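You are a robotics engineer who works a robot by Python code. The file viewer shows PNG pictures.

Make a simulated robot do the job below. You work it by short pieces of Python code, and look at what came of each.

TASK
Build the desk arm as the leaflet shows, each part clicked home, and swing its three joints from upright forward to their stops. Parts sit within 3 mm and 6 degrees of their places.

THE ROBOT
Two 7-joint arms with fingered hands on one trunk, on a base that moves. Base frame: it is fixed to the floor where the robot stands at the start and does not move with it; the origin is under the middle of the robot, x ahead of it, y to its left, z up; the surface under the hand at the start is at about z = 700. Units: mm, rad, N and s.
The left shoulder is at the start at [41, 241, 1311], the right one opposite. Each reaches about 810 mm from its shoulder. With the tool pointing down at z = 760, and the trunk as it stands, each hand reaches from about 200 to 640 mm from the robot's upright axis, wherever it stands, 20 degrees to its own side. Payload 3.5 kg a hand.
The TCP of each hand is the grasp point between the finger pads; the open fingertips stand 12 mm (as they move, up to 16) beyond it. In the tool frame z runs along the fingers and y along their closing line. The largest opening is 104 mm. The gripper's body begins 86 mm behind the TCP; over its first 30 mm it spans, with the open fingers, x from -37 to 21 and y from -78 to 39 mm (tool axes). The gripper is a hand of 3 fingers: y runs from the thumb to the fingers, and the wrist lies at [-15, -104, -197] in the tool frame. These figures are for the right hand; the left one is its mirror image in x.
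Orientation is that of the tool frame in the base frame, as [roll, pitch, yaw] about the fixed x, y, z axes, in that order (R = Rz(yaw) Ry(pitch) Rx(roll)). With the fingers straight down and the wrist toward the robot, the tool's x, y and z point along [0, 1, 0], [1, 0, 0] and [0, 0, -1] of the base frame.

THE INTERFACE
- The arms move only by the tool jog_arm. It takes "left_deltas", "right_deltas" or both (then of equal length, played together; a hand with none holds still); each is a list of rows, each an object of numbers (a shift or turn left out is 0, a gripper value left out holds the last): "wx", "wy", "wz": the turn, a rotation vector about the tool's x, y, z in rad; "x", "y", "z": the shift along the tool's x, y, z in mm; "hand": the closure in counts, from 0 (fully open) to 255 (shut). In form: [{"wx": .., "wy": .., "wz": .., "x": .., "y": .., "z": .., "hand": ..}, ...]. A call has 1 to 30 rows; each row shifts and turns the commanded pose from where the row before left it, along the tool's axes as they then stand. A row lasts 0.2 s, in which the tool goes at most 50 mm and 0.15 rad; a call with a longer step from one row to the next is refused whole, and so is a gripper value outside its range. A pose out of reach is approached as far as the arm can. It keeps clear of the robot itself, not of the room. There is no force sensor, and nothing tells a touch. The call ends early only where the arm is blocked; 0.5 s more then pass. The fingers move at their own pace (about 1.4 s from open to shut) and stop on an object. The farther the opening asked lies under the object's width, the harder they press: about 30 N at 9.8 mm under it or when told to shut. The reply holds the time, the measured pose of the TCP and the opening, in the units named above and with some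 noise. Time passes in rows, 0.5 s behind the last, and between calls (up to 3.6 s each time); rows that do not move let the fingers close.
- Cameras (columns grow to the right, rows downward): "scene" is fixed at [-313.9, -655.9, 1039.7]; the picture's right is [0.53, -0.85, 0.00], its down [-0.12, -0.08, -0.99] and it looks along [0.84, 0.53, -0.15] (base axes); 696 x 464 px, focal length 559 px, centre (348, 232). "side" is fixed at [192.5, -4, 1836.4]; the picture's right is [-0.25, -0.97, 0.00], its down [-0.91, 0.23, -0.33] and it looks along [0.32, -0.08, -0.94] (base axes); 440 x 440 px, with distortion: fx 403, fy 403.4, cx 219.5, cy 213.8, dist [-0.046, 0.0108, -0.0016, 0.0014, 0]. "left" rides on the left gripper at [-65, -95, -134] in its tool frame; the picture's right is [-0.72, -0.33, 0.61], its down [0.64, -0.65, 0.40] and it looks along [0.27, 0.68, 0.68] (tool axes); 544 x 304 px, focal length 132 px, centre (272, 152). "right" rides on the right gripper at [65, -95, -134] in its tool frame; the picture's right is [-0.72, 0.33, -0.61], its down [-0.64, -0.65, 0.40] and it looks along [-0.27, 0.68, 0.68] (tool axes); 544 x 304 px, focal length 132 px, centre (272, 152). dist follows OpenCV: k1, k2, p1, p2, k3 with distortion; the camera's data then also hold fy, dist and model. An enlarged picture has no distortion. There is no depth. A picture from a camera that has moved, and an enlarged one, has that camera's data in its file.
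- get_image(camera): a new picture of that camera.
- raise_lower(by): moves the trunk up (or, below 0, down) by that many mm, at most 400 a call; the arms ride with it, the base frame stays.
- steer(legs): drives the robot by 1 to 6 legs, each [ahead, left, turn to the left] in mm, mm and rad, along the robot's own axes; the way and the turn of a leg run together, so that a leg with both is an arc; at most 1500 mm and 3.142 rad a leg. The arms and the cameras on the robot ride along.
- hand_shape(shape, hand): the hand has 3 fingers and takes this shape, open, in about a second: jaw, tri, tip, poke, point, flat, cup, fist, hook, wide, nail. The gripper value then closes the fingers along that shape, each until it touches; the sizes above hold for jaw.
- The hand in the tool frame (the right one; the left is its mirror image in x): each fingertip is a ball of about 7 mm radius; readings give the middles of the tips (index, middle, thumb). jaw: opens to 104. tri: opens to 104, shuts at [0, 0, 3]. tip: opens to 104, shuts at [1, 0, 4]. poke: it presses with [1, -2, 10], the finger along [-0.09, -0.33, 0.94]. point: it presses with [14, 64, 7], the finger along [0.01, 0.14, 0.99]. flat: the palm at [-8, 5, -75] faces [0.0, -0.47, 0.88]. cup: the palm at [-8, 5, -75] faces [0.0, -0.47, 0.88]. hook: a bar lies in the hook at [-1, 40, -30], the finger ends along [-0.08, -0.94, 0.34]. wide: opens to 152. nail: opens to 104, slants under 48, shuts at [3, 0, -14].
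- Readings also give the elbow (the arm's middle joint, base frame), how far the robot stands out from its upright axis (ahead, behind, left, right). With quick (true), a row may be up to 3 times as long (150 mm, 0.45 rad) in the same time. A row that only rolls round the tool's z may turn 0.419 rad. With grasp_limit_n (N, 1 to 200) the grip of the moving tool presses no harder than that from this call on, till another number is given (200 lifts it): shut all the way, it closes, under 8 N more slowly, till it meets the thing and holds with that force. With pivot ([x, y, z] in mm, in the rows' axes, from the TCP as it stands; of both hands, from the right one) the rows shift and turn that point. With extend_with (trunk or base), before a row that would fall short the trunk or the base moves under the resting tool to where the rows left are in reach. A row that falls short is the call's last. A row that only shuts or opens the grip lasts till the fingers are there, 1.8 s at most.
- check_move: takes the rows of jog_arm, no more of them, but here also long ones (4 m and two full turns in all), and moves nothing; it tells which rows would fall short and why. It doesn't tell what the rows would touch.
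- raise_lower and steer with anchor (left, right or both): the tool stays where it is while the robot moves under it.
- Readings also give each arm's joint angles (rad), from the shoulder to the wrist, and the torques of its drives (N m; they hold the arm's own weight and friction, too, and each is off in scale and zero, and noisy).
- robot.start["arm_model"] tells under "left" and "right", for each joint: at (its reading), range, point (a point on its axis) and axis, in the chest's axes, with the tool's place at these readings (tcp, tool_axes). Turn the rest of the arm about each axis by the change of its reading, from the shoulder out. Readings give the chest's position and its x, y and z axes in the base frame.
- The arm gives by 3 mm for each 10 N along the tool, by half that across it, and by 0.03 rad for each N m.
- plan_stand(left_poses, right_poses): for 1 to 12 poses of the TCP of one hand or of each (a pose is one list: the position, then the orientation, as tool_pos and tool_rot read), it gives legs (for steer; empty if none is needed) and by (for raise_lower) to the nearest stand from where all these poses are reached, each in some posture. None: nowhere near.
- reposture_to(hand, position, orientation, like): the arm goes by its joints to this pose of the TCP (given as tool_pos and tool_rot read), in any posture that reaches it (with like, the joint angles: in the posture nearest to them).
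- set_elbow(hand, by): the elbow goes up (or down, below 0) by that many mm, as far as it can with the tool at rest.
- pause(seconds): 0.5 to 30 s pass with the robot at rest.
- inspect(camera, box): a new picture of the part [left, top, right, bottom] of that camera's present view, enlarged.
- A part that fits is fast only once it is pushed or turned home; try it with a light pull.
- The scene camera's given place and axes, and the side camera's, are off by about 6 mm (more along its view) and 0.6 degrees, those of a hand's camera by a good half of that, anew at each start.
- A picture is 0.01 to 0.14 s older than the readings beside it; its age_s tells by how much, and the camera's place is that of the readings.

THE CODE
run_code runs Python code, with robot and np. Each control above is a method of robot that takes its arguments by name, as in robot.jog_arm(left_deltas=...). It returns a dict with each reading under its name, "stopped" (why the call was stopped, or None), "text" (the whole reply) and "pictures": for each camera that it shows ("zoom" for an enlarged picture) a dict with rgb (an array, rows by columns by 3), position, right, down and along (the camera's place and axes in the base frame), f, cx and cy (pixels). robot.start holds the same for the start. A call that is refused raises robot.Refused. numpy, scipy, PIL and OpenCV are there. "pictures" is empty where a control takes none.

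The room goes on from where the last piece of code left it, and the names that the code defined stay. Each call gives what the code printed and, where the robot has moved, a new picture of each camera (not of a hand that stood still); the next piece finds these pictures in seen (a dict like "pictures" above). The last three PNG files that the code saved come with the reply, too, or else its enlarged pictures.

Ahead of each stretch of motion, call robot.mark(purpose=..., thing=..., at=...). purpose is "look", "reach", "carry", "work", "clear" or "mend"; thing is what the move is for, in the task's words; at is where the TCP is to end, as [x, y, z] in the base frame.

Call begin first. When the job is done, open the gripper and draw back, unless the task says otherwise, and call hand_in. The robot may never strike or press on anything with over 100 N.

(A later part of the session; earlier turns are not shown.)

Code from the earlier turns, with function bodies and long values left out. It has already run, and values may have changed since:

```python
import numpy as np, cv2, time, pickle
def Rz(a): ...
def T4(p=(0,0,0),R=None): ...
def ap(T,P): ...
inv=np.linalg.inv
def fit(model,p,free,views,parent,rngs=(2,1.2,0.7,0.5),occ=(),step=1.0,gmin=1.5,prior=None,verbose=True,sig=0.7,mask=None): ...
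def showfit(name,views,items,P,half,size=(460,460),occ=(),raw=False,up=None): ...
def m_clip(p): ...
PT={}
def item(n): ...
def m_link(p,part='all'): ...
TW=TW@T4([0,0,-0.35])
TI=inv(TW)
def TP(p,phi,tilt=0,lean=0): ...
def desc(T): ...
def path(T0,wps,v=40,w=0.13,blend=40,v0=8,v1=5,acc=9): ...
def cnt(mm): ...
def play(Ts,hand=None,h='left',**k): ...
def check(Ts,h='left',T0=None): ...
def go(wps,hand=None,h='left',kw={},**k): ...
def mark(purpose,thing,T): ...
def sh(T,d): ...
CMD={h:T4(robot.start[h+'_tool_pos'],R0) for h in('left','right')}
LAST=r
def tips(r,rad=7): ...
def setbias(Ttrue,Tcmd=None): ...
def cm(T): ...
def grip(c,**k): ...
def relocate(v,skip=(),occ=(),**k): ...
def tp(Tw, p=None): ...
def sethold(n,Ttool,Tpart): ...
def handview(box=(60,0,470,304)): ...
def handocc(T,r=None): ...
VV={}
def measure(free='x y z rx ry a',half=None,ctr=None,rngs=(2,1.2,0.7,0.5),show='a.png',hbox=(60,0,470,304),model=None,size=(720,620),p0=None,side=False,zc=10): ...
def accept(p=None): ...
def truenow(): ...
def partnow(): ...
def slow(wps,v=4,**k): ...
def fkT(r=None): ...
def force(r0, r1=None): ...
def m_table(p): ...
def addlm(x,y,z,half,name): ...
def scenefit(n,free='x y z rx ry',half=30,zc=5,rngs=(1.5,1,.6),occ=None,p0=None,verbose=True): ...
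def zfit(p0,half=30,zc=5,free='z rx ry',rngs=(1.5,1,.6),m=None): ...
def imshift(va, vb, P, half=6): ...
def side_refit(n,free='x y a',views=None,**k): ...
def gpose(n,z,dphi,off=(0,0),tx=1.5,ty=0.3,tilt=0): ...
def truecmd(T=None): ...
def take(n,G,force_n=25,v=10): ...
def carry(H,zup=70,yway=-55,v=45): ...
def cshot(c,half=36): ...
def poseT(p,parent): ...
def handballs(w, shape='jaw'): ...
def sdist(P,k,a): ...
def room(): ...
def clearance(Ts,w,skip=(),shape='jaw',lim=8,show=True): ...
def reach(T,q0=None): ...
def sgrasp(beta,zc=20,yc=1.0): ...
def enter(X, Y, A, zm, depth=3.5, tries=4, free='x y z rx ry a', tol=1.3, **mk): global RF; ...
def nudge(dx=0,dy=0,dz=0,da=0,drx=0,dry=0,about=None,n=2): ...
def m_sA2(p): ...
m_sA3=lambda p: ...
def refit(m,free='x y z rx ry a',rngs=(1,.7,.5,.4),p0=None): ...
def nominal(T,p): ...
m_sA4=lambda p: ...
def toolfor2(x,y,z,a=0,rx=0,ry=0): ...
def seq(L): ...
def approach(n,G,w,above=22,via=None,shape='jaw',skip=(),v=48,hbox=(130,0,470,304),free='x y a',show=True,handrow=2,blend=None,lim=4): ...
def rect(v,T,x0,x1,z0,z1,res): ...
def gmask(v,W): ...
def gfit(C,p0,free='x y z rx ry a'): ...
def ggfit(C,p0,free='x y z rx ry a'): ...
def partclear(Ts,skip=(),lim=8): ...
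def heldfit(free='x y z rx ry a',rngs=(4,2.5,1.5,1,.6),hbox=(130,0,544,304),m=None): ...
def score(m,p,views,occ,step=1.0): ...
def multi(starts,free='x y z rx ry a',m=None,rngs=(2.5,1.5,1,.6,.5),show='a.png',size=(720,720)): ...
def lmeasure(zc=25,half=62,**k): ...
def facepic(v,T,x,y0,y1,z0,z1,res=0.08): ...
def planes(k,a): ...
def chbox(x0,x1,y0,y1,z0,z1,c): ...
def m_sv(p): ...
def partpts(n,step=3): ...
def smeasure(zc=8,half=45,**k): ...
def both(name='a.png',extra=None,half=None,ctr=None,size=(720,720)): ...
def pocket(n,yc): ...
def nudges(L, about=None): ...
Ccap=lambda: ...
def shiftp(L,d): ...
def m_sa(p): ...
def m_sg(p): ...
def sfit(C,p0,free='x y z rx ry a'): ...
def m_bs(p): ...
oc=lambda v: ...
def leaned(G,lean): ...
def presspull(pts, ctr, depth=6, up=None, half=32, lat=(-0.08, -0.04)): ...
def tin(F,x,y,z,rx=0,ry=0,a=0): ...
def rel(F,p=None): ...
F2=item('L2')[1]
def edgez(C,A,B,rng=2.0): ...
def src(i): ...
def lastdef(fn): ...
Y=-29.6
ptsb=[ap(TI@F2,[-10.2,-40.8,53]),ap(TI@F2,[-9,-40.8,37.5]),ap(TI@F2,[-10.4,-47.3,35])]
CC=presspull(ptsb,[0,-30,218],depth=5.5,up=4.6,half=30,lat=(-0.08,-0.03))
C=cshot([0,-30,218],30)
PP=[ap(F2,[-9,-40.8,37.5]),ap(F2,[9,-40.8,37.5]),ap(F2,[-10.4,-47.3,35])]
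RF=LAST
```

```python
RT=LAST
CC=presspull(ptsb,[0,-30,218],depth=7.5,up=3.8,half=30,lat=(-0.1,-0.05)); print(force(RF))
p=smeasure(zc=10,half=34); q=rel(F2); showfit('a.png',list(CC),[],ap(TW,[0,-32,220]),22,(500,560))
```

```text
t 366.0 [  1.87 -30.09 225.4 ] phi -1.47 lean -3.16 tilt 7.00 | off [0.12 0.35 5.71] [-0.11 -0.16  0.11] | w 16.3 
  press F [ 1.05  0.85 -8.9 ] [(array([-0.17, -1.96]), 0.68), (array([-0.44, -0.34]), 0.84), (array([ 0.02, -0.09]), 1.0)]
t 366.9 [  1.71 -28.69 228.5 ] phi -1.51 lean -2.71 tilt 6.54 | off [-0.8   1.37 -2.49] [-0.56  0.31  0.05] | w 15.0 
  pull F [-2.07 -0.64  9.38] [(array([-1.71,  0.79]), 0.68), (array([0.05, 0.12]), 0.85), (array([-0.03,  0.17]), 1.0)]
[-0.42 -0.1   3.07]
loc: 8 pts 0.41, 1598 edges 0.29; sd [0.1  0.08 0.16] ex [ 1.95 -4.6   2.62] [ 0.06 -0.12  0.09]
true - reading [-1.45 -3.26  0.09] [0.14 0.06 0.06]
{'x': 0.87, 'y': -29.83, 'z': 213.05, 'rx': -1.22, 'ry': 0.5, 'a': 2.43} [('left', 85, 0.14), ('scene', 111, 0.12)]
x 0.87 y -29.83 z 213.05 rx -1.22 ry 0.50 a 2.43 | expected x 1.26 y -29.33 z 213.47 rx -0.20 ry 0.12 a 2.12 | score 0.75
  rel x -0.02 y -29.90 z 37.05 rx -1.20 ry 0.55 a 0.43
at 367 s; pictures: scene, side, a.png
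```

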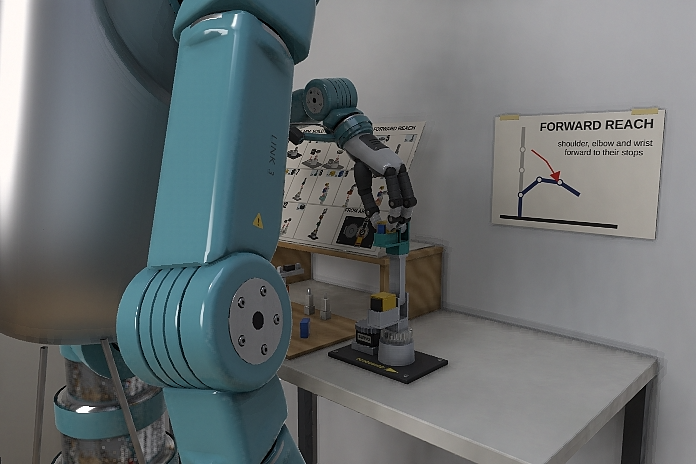

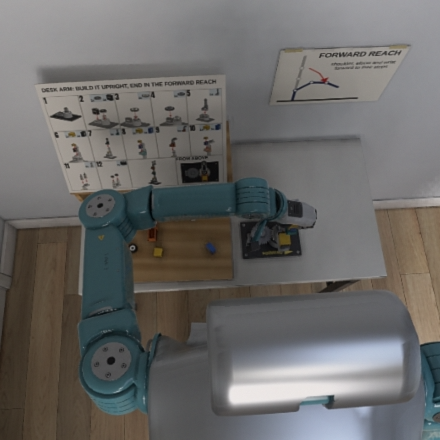

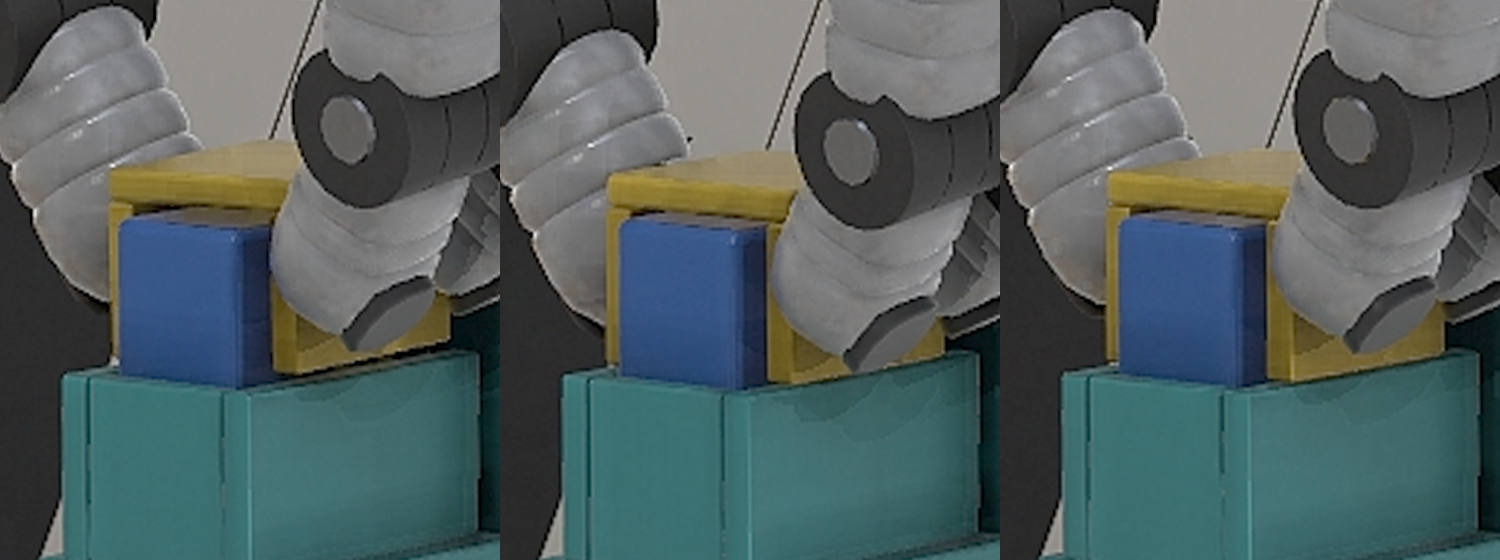

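```python
Tc=F2@T4([0,-29.9,36.8]); q=tp(Tc,PT['c2'][1]); PT['c2'][1].update(x=q['x'],y=q['y'],z=q['z'],a=2.0,rx=0,ry=0,placed=True)
G=gpose('L3',81.8,0,off=(0,3.6),tx=2.4,ty=0.6); print(desc(G),reach(cm(G))); clearance([sh(G,[0,0,z]) for z in (0,10,20,30)],38,skip=[],lim=15)
for z in (273.5,296,312):
    Tp=TW@T4([0,0,z],Rz(np.radians(1)))@inv(item('L3')[1])@G; print(desc(Tp),reach(cm(Tp)),check([cm(Tp)]))
for z in (410,440):
  for phi in (0,45,90):
    Tp=TP([0,50,z],phi); print(desc(Tp),reach(cm(Tp)),check([cm(Tp)]))
print(ap(TW,[0,0,0]),LAST['text'][:1500])
```

```text
[-358.43   55.09   81.8 ] phi -1.47 lean 0.00 tilt 0.00 (0.98, array([ 0.96,  1.01, -1.2 ,  1.47,  1.88, -1.02, -1.36]))
clear {'L3': (7.1, [0, -27, 3], 0)}
[  0.58   1.21 355.3 ] phi 1.00 lean 0.00 tilt 0.00 (0.66, array([ 1.62,  0.26, -1.27,  1.71,  1.55, -1.21, -0.04])) True
[  0.58   1.21 377.8 ] phi 1.00 lean 0.00 tilt 0.00 (0.65, array([ 1.67,  0.25, -1.25,  1.69,  1.6 , -1.23, -0.04])) True
[  0.58   1.21 393.8 ] phi 1.00 lean 0.00 tilt 0.00 (0.65, array([ 1.71,  0.25, -1.24,  1.67,  1.63, -1.25, -0.04])) True
[  0.  50. 410.] phi 0.00 lean 0.00 tilt 0.00 (0.6, array([ 1.74,  0.2 , -1.23,  1.42,  1.71, -1.29, -0.25])) True
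[  0.  50. 410.] phi 45.00 lean 0.00 tilt 0.00 (0.62, array([ 1.85,  0.22, -1.36,  1.7 ,  1.28, -1.34,  0.82])) True
[  0.  50. 410.] phi 90.00 lean 0.00 tilt 0.00 (0.41, array([ 2.17,  0.01, -1.68,  1.6 ,  1.39, -1.52,  1.69])) True
[  0.  50. 440.] phi 0.00 lean 0.00 tilt 0.00 (0.58, array([ 1.81,  0.18, -1.21,  1.37,  1.76, -1.33, -0.25])) True
[  0.  50. 440.] phi 45.00 lean 0.00 tilt 0.00 (0.61, array([ 1.93,  0.21, -1.35,  1.65,  1.35, -1.35,  0.8 ])) True
[  0.  50. 440.] phi 90.00 lean 0.00 tilt 0.00 (0.41, array([ 2.17,  0.01, -1.59,  1.55,  1.39, -1.59,  1.62])) True
[ 458.71 -249.46  708.1 ] time: 366.9
left_tool_pos: [430.2, -245.8, 936.6]
left_tool_rot: [3.094, -0.114, -0.208]
left_width: 15.0
left_shape: jaw
left_fingertips: [[-5.8, 15.3, 4.6], [10.3, 14.6, 4.7], [-0.1, -15.0, 3.0]]
left_joint angles: [1.316, 0.33, -1.393, 1.923, 1.115, -1.045, 0.012]
left_joint torques: [12.59, -1.06, 5.69, 2.74, -0.2, 0.79, 0.13]
left_elbow: [481.0, 140.9, 1092.6]
right_tool_pos: [101.6, -407.8, 449.8]
right_tool_rot: [-2.944, -0.004, 1.299]
right_width: 103.8
right_shape: jaw
right_fingertips: [[6.5, 57.9, 2.9], [-10.8, 59.0, 4.1], [0.3, -58.9, 1.7]]
right_joint angles: [-0.326, 0.312, -0.241, 0.942, 0.161, 0.003, 0.23]
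right_joint torques: [-2.81, 3.96, 0.98, 1.88, 0.11, 0.25, 0.01]
right_elbow: [-52.4, -370.3, 926.0]
left joints allow a turn about the tool's z of: [2.967, -2.618]
trunk travel left (down, up): [-296.0, 459.0]
robot x, y, heading: [68.4, -60.7, -0.275]
stands out: [431.0, 240.0, 368.0, 392.0]
chest position: [115.3, -77.5, 1200.7]
chest axes: [[0.9542, -0.2687, -0.1316], [0.2711, 0.9626, 0.0003], [0.1266, -0.0359, 0.9913]]
at 367 s; pictures: scene, side
```

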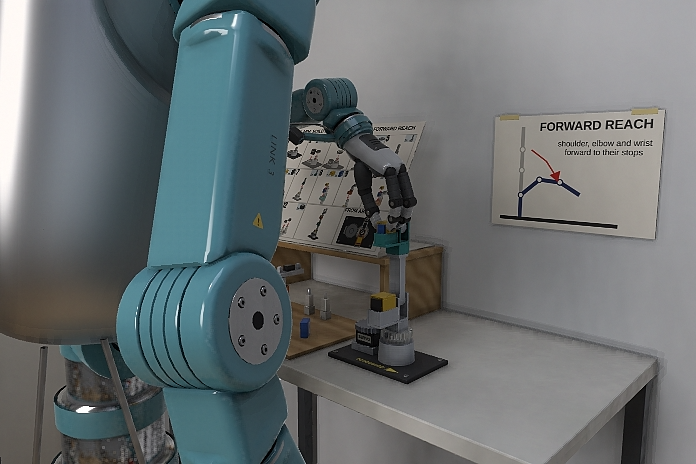

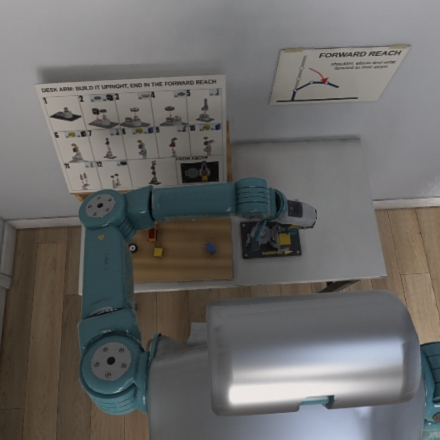

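```python
mark('clear','small clip',sh(truecmd(),[0,-10,30]))
play([sh(CMD['left'],[0,0,-2.2]),sh(CMD['left'],[0,0,-2.2]),sh(CMD['left'],[0,-0.5,0])],hand={0:cnt(36)},grasp_limit_n=30)
c=truecmd(); mark('reach','orange link',G)
via=[sh(c,[0,-12,30]),TP([-120,-55,255],0,3),sh(G,[40,-25,80])]
vv=approach('L3',G,38,above=28,via=via,skip=['c2','b2'],handrow=3,blend=[16,70,40],free='x y a',show=False,hbox=(130,0,544,304),lim=8)
Cs=cshot([0,-15,245],60)
q=fit(lambda p:m_link(p,'up'),PT['L2'][1],'x z ry',[Cs],TW,occ=[item('b2'),item('c2')],rngs=(1,.6,.4)); qb=fit(m_clip,PT['c2'][1],'x z',[Cs],TW,occ=[item('L2'),item('b2')],rngs=(1,.6,.4))
showfit('a.png',[vv],[item('L3'),(tips(LAST),vv.true)],ap(TW,[-359,62,65]),70,(800,800))
showfit('b.png',[Cs],[item('L2'),item('c2')],ap(TW,[0,-15,245]),55,(700,700),occ=[item('b2')])
```

```text
t 368.0 [  0.71 -30.92 231.7 ] phi -1.31 lean -2.88 tilt 6.77 | off [-1.8  -0.36  0.71] [-0.33  0.13  0.26] | w 32.3 
clear {}
t 371.3 [-356.46   56.87  110.  ] phi -1.20 lean -0.32 tilt 0.11 | off [-0.8  -0.16 -0.08] [-0.1  -0.07  0.27] | w 37.0 
loc: 12 pts 0.12, 3079 edges 0.25; sd [0.07 0.07 0.05] ex [ 0.57 -5.67  4.04] [ 0.08 -0.1   0.06]
true - reading [-0.83 -2.3   2.13] [-0.04  0.04 -0.01]
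true [-357.29   54.57  112.13] phi -1.21 lean -0.28 tilt 0.07 bias [-1.63 -2.46  2.05] [-0.15 -0.03  0.25]
L3 {'x': -359.21, 'y': 53.72, 'a': -1.03} [('left', 1942, 0.16)]
{'x': 0.7, 'z': 176.2, 'ry': -0.34} [('scene', 454, 0.2)]
{'x': 1.52, 'z': 212.31} [('scene', 163, 0.12)]
at 371 s; pictures: scene, left, side, a.png, b.png
```

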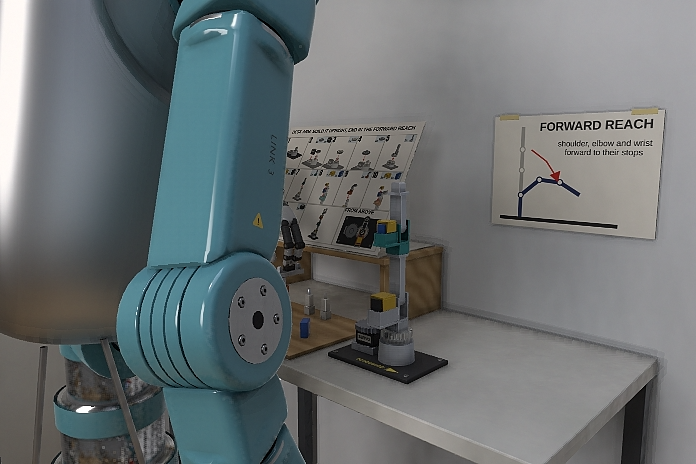

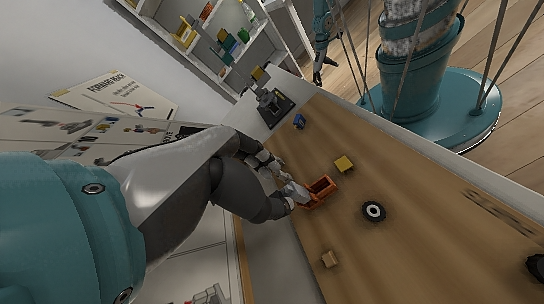

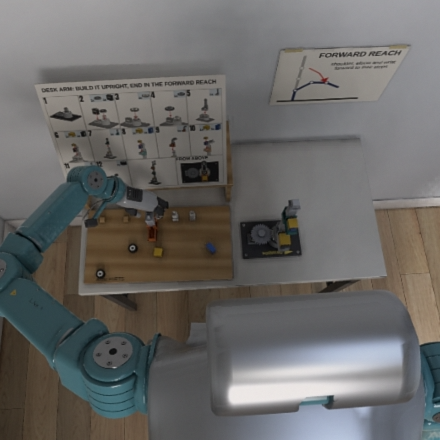

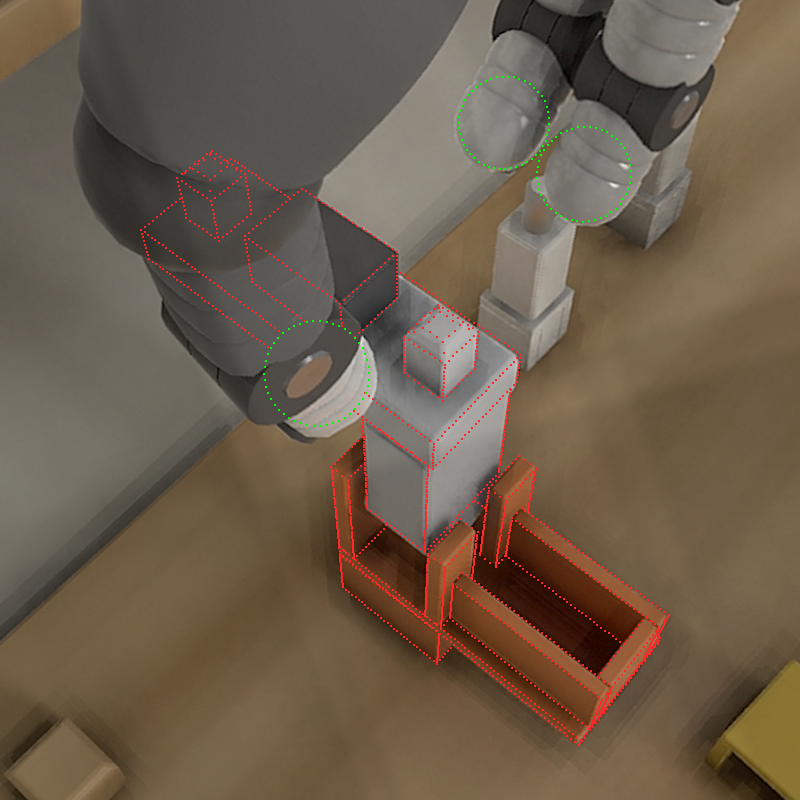

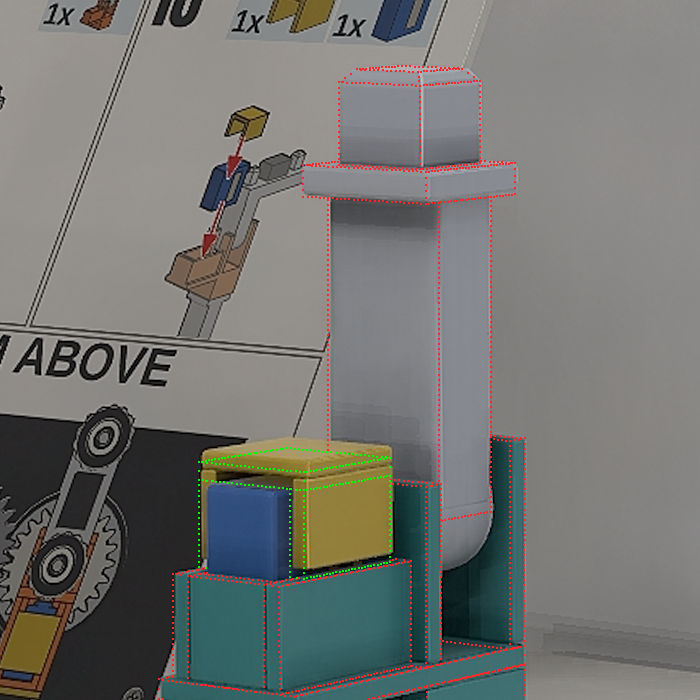

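```python
C=cshot([0,-30,218],30)
qb=fit(m_clip,dict(PT['c2'][1],z=214),'x z rx ry',[C],TW,occ=[item('L2'),item('b2')],rngs=(1,.6,.4)); rel(F2,qb)
q2=fit(m_sv,PT['b2'][1],'x z',[C],TW,occ=[item('L2'),(m_clip(qb),poseT(qb,TW))],rngs=(1,.6,.4)); rel(F2,q2)
showfit('a.png',[CC[0],CC[2],C],[],ap(TW,[0,-32,220]),22,(500,560))
C2_=cshot([0,-35,105],32); showfit('b.png',[C2_],[item('cB')],ap(TW,[0,-35,100]),30,(600,600),occ=[item('sB')],raw=True)
```

```text
{'x': 1.45, 'z': 214.5, 'rx': -0.23, 'ry': 0.51} [('scene', 237, 0.09)]
  rel x 0.55 y -29.92 z 38.50 rx -0.21 ry 0.52 a 0.00
{'x': 0.89, 'z': 196.23} [('scene', 98, 0.11)]
  rel x -0.00 y -29.75 z 20.23 rx 0.00 ry 0.00 a 0.00
at 371 s; pictures: a.png, b.png
```

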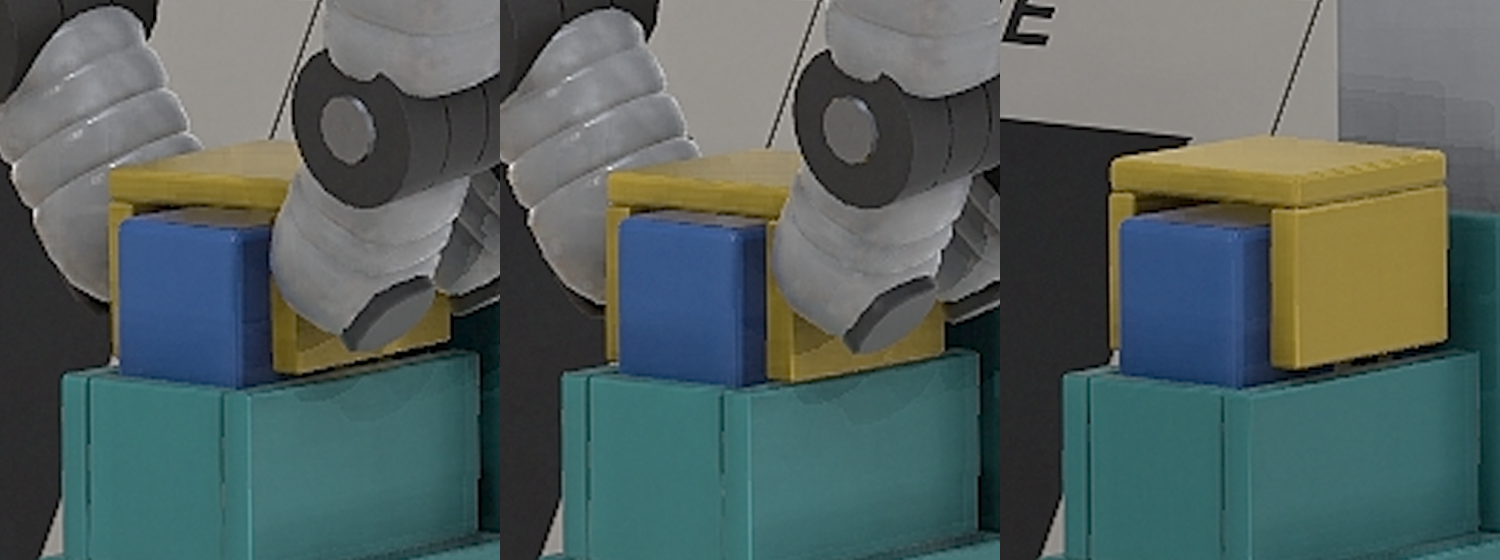

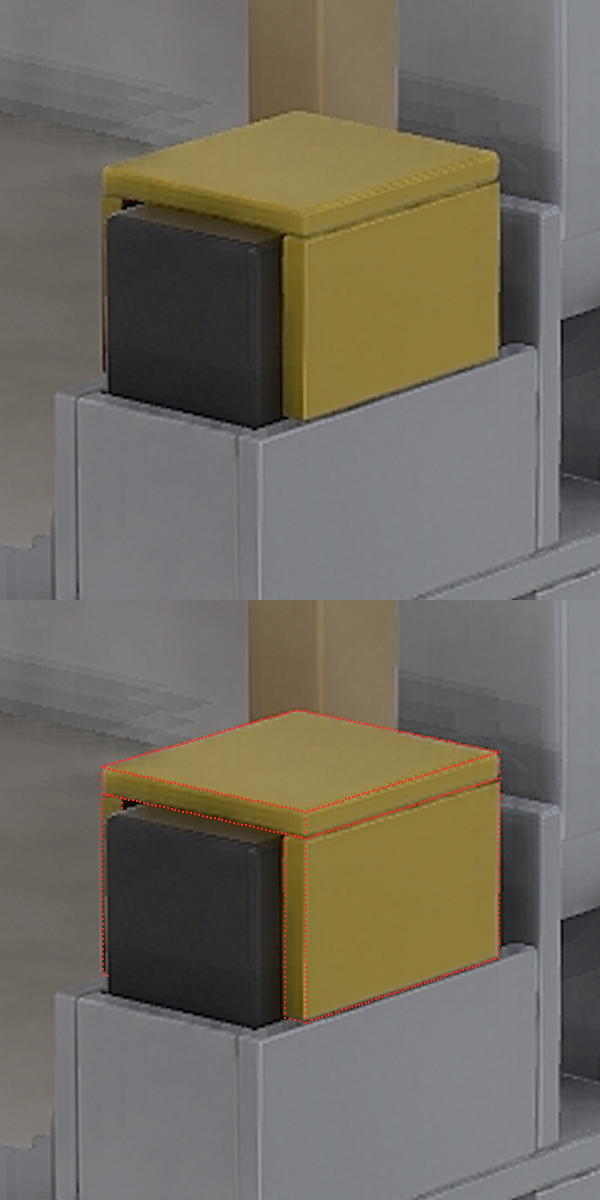

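```python
PT['c2'][1].update(x=qb['x'],z=qb['z'],rx=qb['rx'],ry=qb['ry'])
Gc=sh(tin(F2,0.2,-30.4,39.2),[0,0,0]); print(desc(Gc)); print(ap(inv(item('c2')[1])@Gc,np.array([[-6,15,4],[11,15,4],[0,-15,3]])))
clearance([sh(Gc,[0,0,z]) for z in (-3,0,5,10,20)],30,skip=[],lim=10)
c=truecmd(); mark('mend','small clip',Gc)
via=[sh(c,[25,-25,70]),TP([-110,-55,266],-1,4),sh(Gc,[-4,-9,36])]
pre=Gc@T4([0,0,-17]); Ts=path(CMD['left'],[cm(T_) for T_ in via+[pre]],v=48,blend=[40,70,12],v0=7,v1=4); print(len(Ts))
cl=clearance([truecmd(T_) for T_ in Ts],32,lim=12); assert all(x[0]>3 for x in cl.values()) and check(Ts)
play(Ts,hand={3:cnt(32)})
vv=handview((130,0,544,304)); T=relocate(vv); setbias(T); C=cshot([0,-30,222],34)
pc=fit(m_clip,PT['c2'][1],'x y z rx ry a',[vv,C],TW,occ=[handocc(T),item('L2'),item('b2')],rngs=(1,.6,.4)); rel(F2,pc)
showfit('a.png',[vv,C],[(m_clip(pc),poseT(pc,TW)),(tips(LAST),T)],ap(TW,[0,-30,228]),36,(700,700),occ=[item('b2'),item('L2')])
```

```text
[  0.07 -33.   230.31] phi -1.58 lean -2.75 tilt 6.88
[[ 13.25  -9.58  11.92]
 [ 14.18   7.27  14.03]
 [-16.38  -1.87  11.95]]
clear {'b2': (7.2, [-6, 22, 4], 0), 'c2': (3.0, [-6, 22, 4], 2), 'L2': (6.2, [11, 22, 4], 0)}
15
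clear {'c2': (9.2, [-6, 23, 4], 14)}
t 374.6 [ -0.74 -34.04 243.1 ] phi -1.58 lean -2.31 tilt 6.77 | off [-1.58 -1.49 -2.01] [-0.25  0.42  0.24] | w 31.8 
loc: 9 pts 0.50, 1659 edges 0.26; sd [0.1  0.09 0.15] ex [ 0.   -3.63  1.2 ] [-0.03 -0.07  0.18]
true - reading [-0.56 -1.28  3.48] [ 0.05  0.07 -0.02]
true [ -1.3  -35.32 246.58] phi -1.60 lean -2.23 tilt 6.81 bias [-2.13 -2.77  1.47] [-0.2   0.49  0.23]
{'x': 1.03, 'y': -29.62, 'z': 214.32, 'rx': -0.66, 'ry': 0.69, 'a': 2.5} [('left', 139, 0.11), ('scene', 232, 0.13)]
  rel x 0.14 y -29.69 z 38.32 rx -0.64 ry 0.71 a 0.50
at 375 s; pictures: scene, left, side, a.png
```

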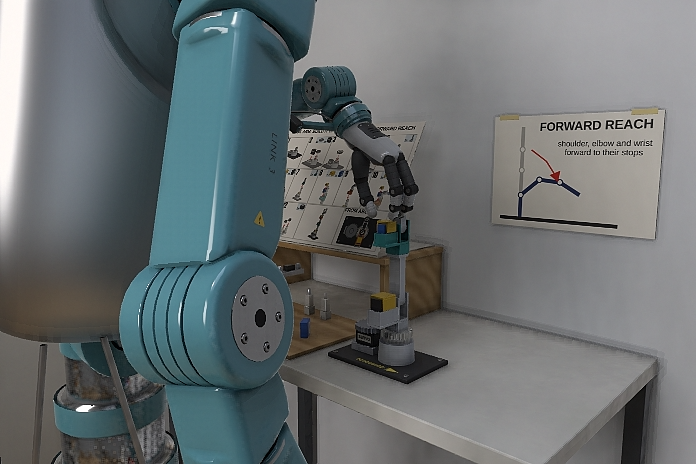

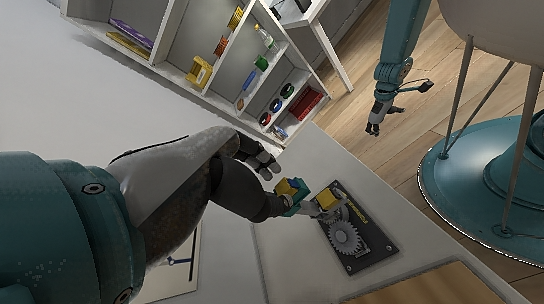

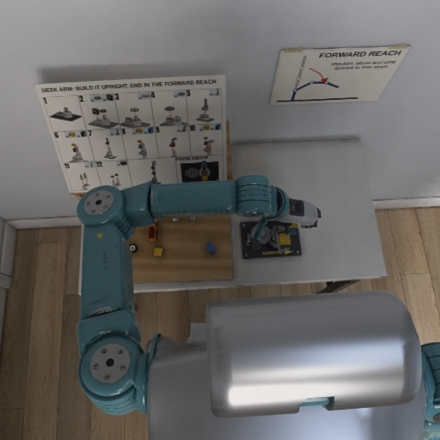

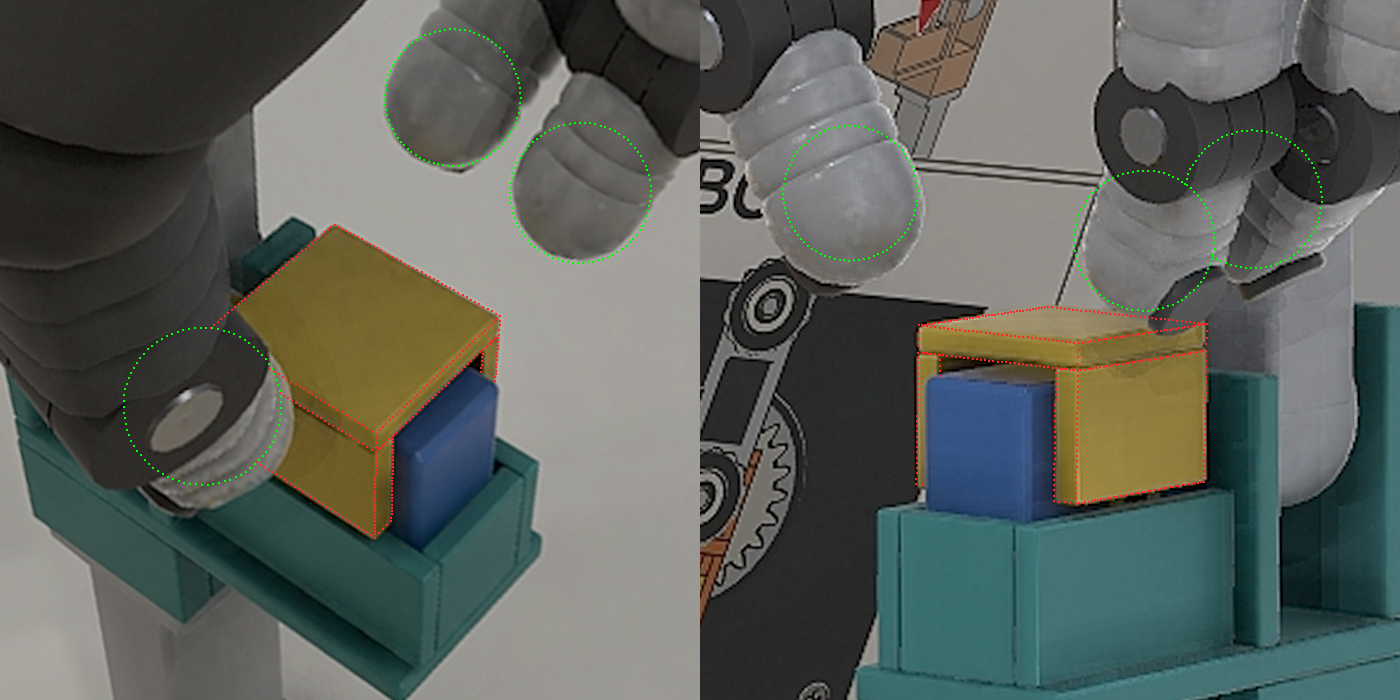

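```python
PT['c2'][1].update({k:pc[k] for k in('x','y','z','rx','ry','a')})
G=gpose('c2',15.6,-2.5,off=(0,-0.3),tx=2.3,ty=0.6,tilt=7); print(desc(G)); clearance([G,sh(G,[0,0,-3])],16,skip=['c2'])
go([cm(sh(G,[-0.5,-0.3,0.5]))],v=8,v0=4,v1=2,acc=3); RF=LAST
r=grip(255,grasp_limit_n=10); print(r['left_fingertips'],force(RF)); sethold('c2',truecmd(),item('c2')[1])
p=smeasure(zc=10,half=34); q=rel(F2); both(extra=['b2']); print(ap(inv(poseT(p,TW))@VV['T'],np.array(LAST['left_fingertips'])))
```

```text
[  1.83 -32.02 229.64] phi 0.00 lean -0.00 tilt 7.00
clear {'b2': (0.3, [0, -16, 3], 1), 'L2': (1.6, [11, 15, 4], 1)}
t 375.7 [  3.31 -29.61 227.  ] phi -0.40 lean -0.55 tilt 6.70 | off [-0.16 -0.07 -1.67] [-0.5  -0.05 -0.18] | w 31.8 
t 377.1 [  3.31 -29.61 226.9 ] phi -0.40 lean -0.55 tilt 6.70 | off [-0.16 -0.07 -1.77] [-0.5  -0.05 -0.18] | w 15.8 
[[-5.8, 12.1, 4.4], [11.1, 13.4, 3.9], [0.0, -17.3, 2.6]] [-2.62 -0.3   1.38]
in tool [ 0.75 -0.3  16.03]
loc: 8 pts 0.46, 1679 edges 0.26; sd [0.1  0.08 0.14] ex [ 1.66 -4.6   4.17] [ 0.1  -0.12  0.14]
true - reading [-1.37 -2.6   1.91] [ 0.1  -0.02  0.07]
{'x': 1.12, 'y': -28.48, 'z': 212.63, 'rx': 2.66, 'ry': -0.3, 'a': 7.7} [('left', 40, 0.14), ('scene', 73, 0.14)]
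x 1.12 y -28.48 z 212.63 rx 2.66 ry -0.30 a 7.70 | expected x 1.81 y -29.56 z 212.98 rx -0.86 ry 0.13 a 2.16 | score 0.60
  rel x 0.27 y -28.56 z 36.63 rx 2.65 ry -0.39 a 5.70
[[ 11.74 -10.17  11.58]
 [ 15.36   6.31  13.3 ]
 [-16.6   -0.47  13.65]]
at 377 s; pictures: scene, left, side, a.png
```

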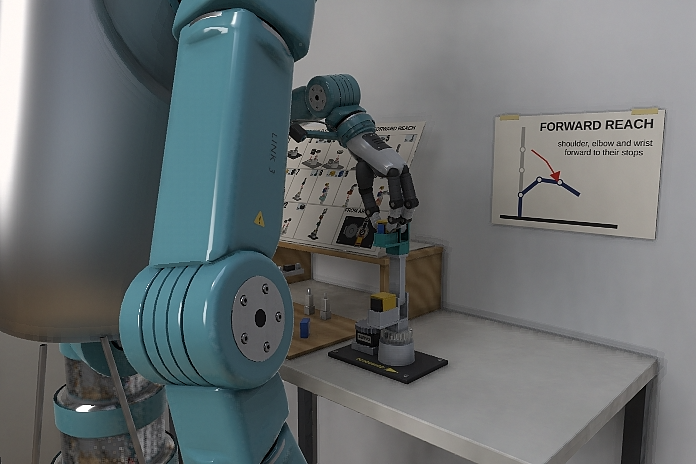

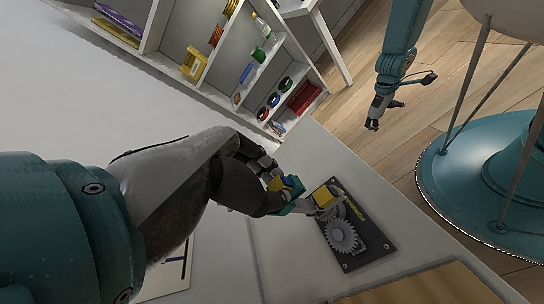

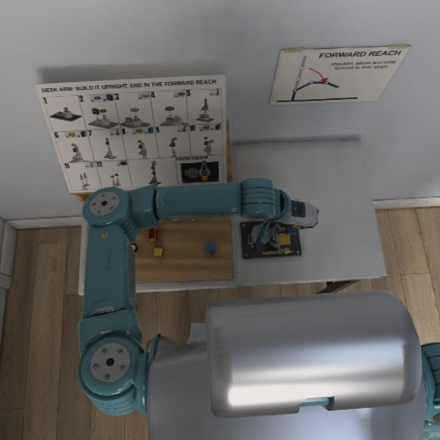

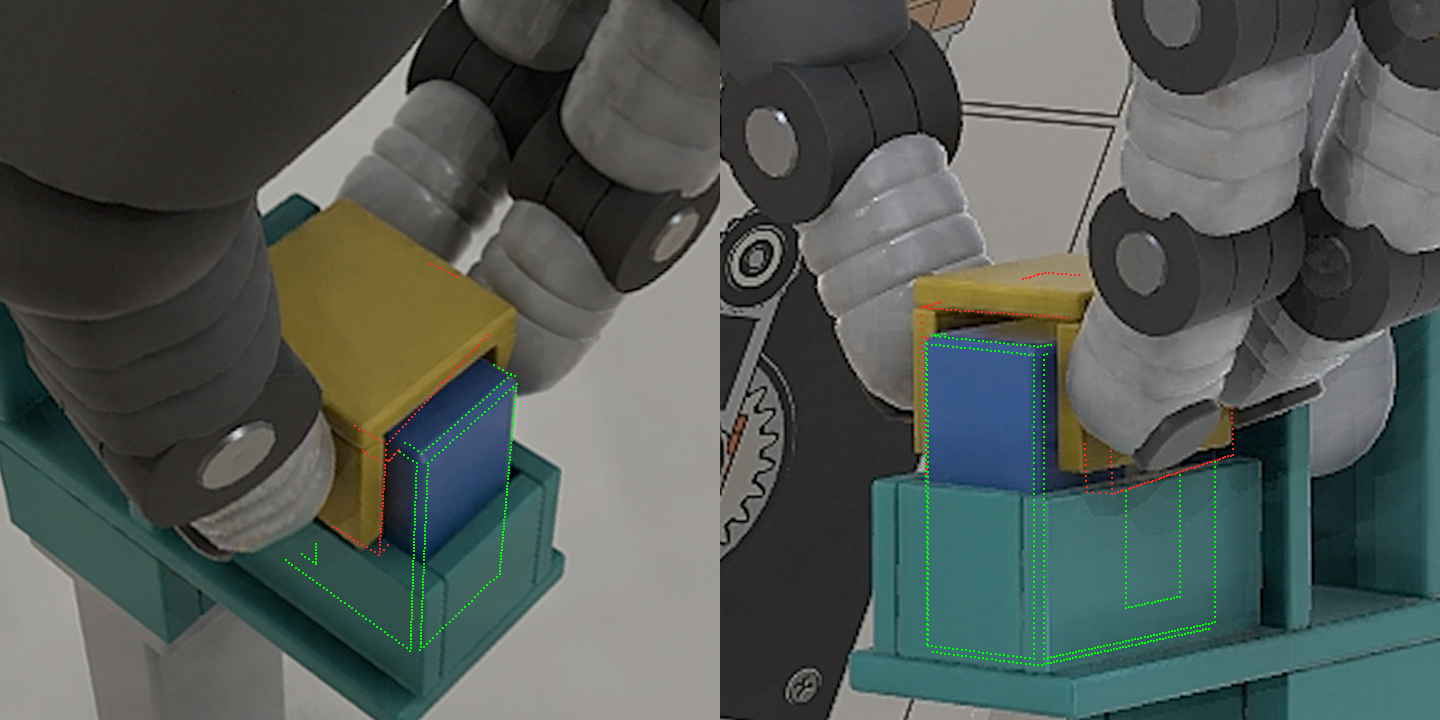

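```python
VV['p']=dict(PT['c2'][1])
p=multi([dict(a=da,x=-0.5,ry=ry) for da in(-3,0,2) for ry in(0,-2)],rngs=(1.2,.8,.5,.4)); q=rel(F2); both(extra=['b2']); print(ap(inv(poseT(p,TW))@VV['T'],np.array(LAST['left_fingertips'])))
```

```text
0.72 x 0.59 y -29.24 z 214.49 rx -0.11 ry 0.46 a 0.55
0.72 x 0.59 y -29.24 z 214.49 rx -0.11 ry 0.45 a 0.55
0.72 x 0.59 y -29.24 z 214.48 rx -0.11 ry 0.46 a 0.58
0.72 x 0.59 y -29.26 z 214.50 rx -0.21 ry 0.42 a 0.57
0.71 x 0.60 y -29.20 z 214.46 rx 0.15 ry 0.52 a 0.53
0.72 x 0.60 y -29.25 z 214.49 rx -0.15 ry 0.41 a 0.56
  rel x -0.28 y -29.32 z 38.50 rx -0.19 ry 0.43 a -1.43
[[ 13.31  -8.43   9.44]
 [ 14.83   8.27  12.02]
 [-16.04  -2.42  11.42]]
at 377 s; pictures: a.png
```

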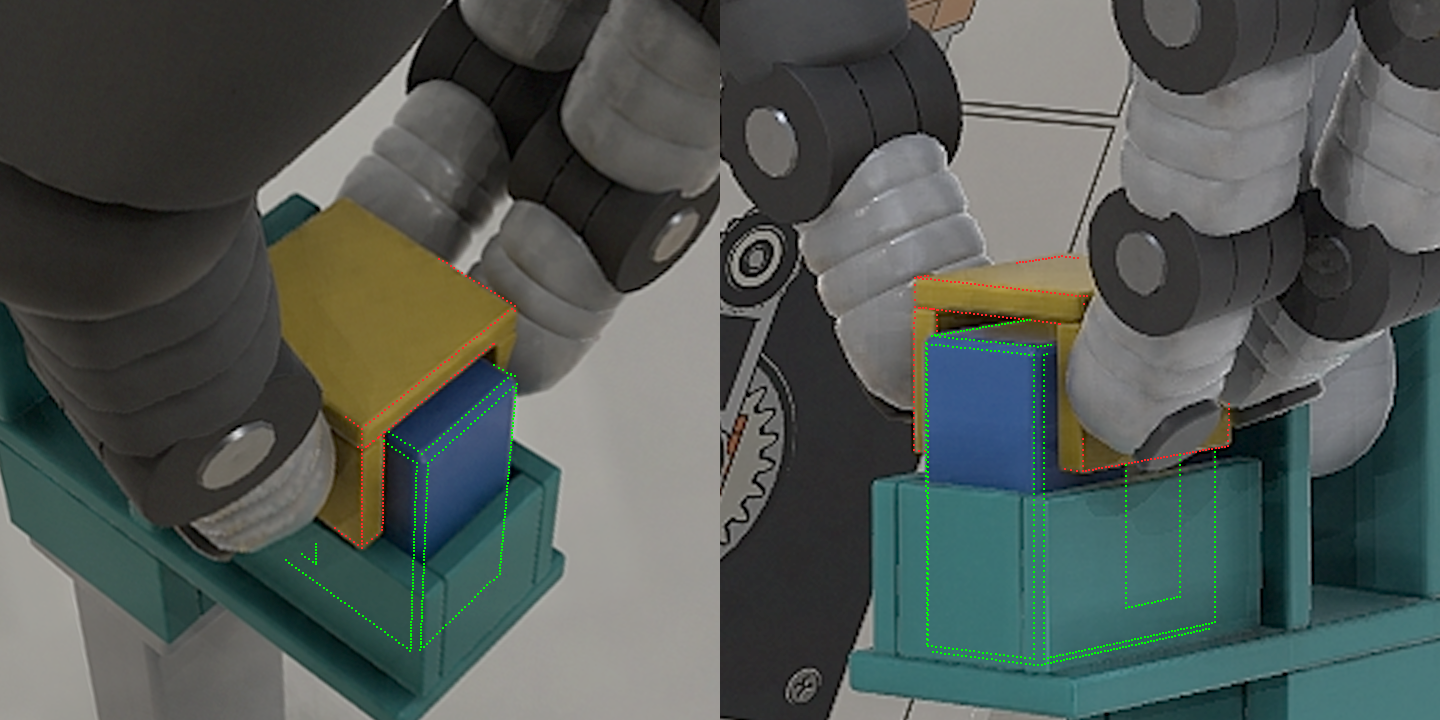

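```python
accept(); c0=CMD['left']; RF=LAST; cap=lambda: cshot([0,-30,218],30)
C0=cap()
play([sh(c0,[0,-0.5,-2.5]),sh(c0,[-0.1,-0.8,-5.2]),sh(c0,[-0.2,-1.0,-7.6]),sh(c0,[-0.2,-1.0,-7.6])]); print('press',force(RF)); C1=cap()
play([sh(c0,[0.2,-0.8,-4]),sh(c0,[0.5,-0.6,-1.2])]); print('eased',force(RF)); C2=cap()
VV['p']=dict(PT['c2'][1]); 
p=smeasure(zc=10,half=34,show=None); q=rel(F2)
showfit('a.png',[C0,C1,C2],[],ap(TW,[0,-32,220]),22,(500,560))
```

```text
moved in hand [-1.21  0.32  1.53] [ 0.66  0.28 -1.59]
true [  1.94 -32.21 228.81] phi -0.33 lean -0.57 tilt 6.80 bias [-1.53 -2.66  0.14] [-0.4  -0.08 -0.11]
t 378.2 [  3.5  -31.71 224.1 ] phi -0.32 lean -0.83 tilt 6.82 | off [ 0.24 -1.17  3.03] [-0.39 -0.34 -0.1 ] | w 16.4 
press [-1.18  1.31 -7.6 ]
t 378.8 [  3.71 -30.66 225.1 ] phi -0.38 lean -0.37 tilt 6.59 | off [-0.25 -0.51 -2.37] [-0.61  0.12 -0.16] | w 15.9 
eased [ 1.84  2.76 -0.24]
loc: 8 pts 0.49, 1680 edges 0.26; sd [0.1  0.08 0.14] ex [ 2.33 -4.5   2.95] [ 0.   -0.14  0.13]
true - reading [-1.69 -1.83  1.85] [ 0.17 -0.15  0.03]
{'x': 0.89, 'y': -29.8, 'z': 213.02, 'rx': -0.9, 'ry': 0.55, 'a': 0.66} [('left', 94, 0.1), ('scene', 123, 0.13)]
x 0.89 y -29.80 z 213.02 rx -0.90 ry 0.55 a 0.66 | expected x 0.67 y -29.55 z 212.64 rx -0.26 ry 0.47 a 0.55 | score 0.75
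  rel x -0.01 y -29.86 z 37.02 rx -0.88 ry 0.58 a -1.34
at 379 s; pictures: scene, side, a.png
```

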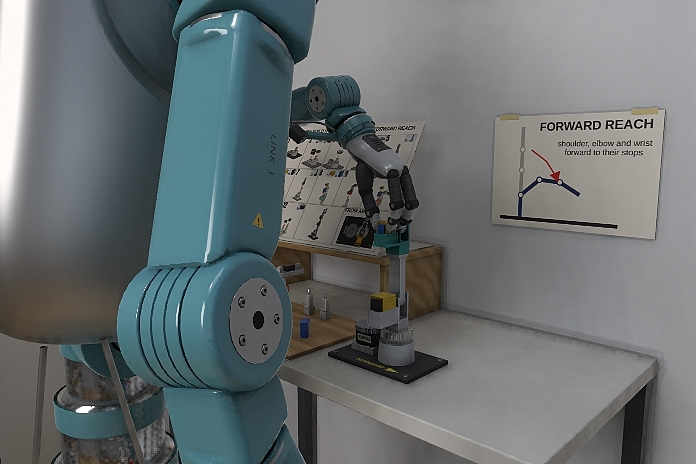

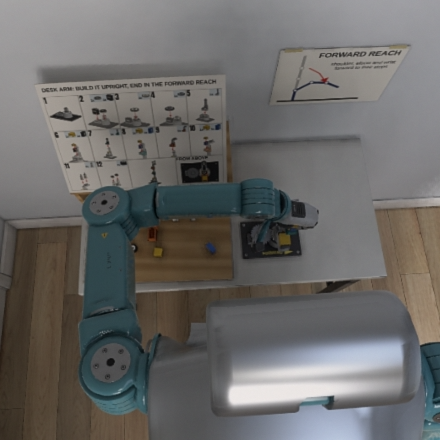

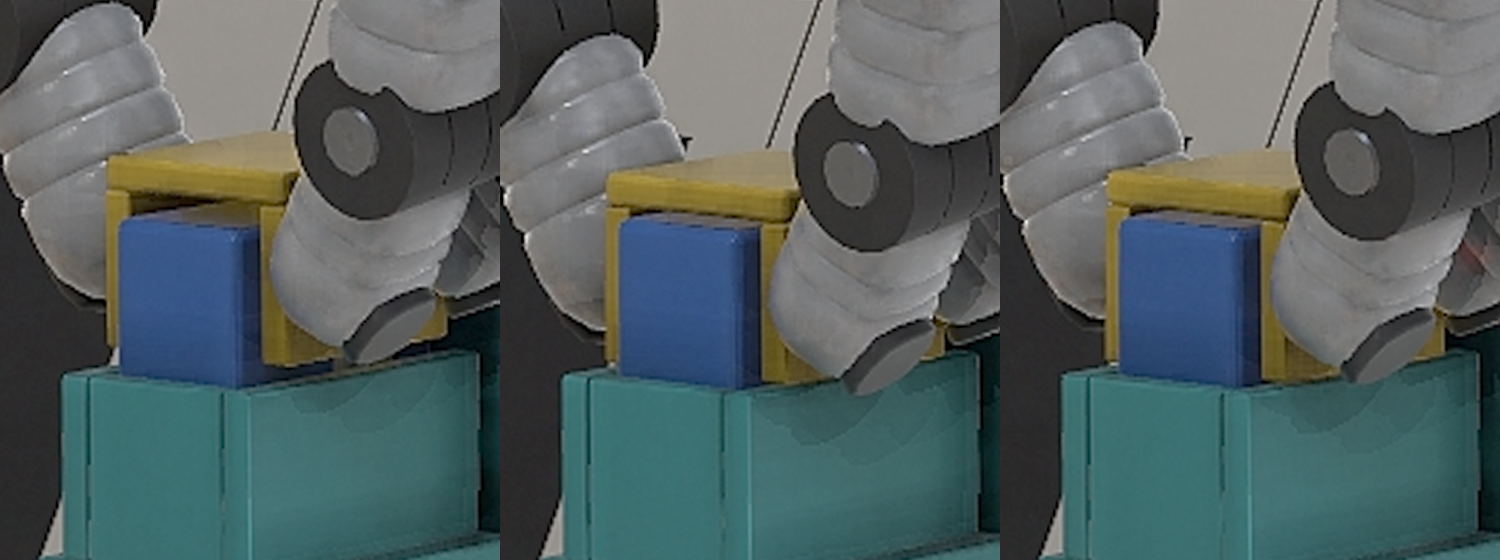

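```python
mark('clear','small clip',sh(truecmd(),[0,-10,30]))
r=grip(cnt(30)); C3=cap()
qb=fit(m_clip,dict(PT['c2'][1],z=213.3,y=-29.8,x=0.9),'x z',[C3],TW,occ=[handocc(truecmd()),item('L2'),item('b2')],rngs=(1.4,.6,.4)); rel(F2,qb)
showfit('a.png',[C0,C2,C3],[],ap(TW,[0,-32,220]),22,(500,560))
```

```text
t 379.9 [  3.39 -29.5  225.7 ] phi -0.30 lean -0.66 tilt 6.76 | off [-0.58  0.65 -1.77] [-0.44 -0.17 -0.08] | w 28.8 
{'x': 0.57, 'z': 213.18} [('scene', 171, 0.16)]
  rel x -0.33 y -29.86 z 37.18 rx -0.64 ry 0.71 a 0.50
at 380 s; pictures: scene, left, side, a.png
```

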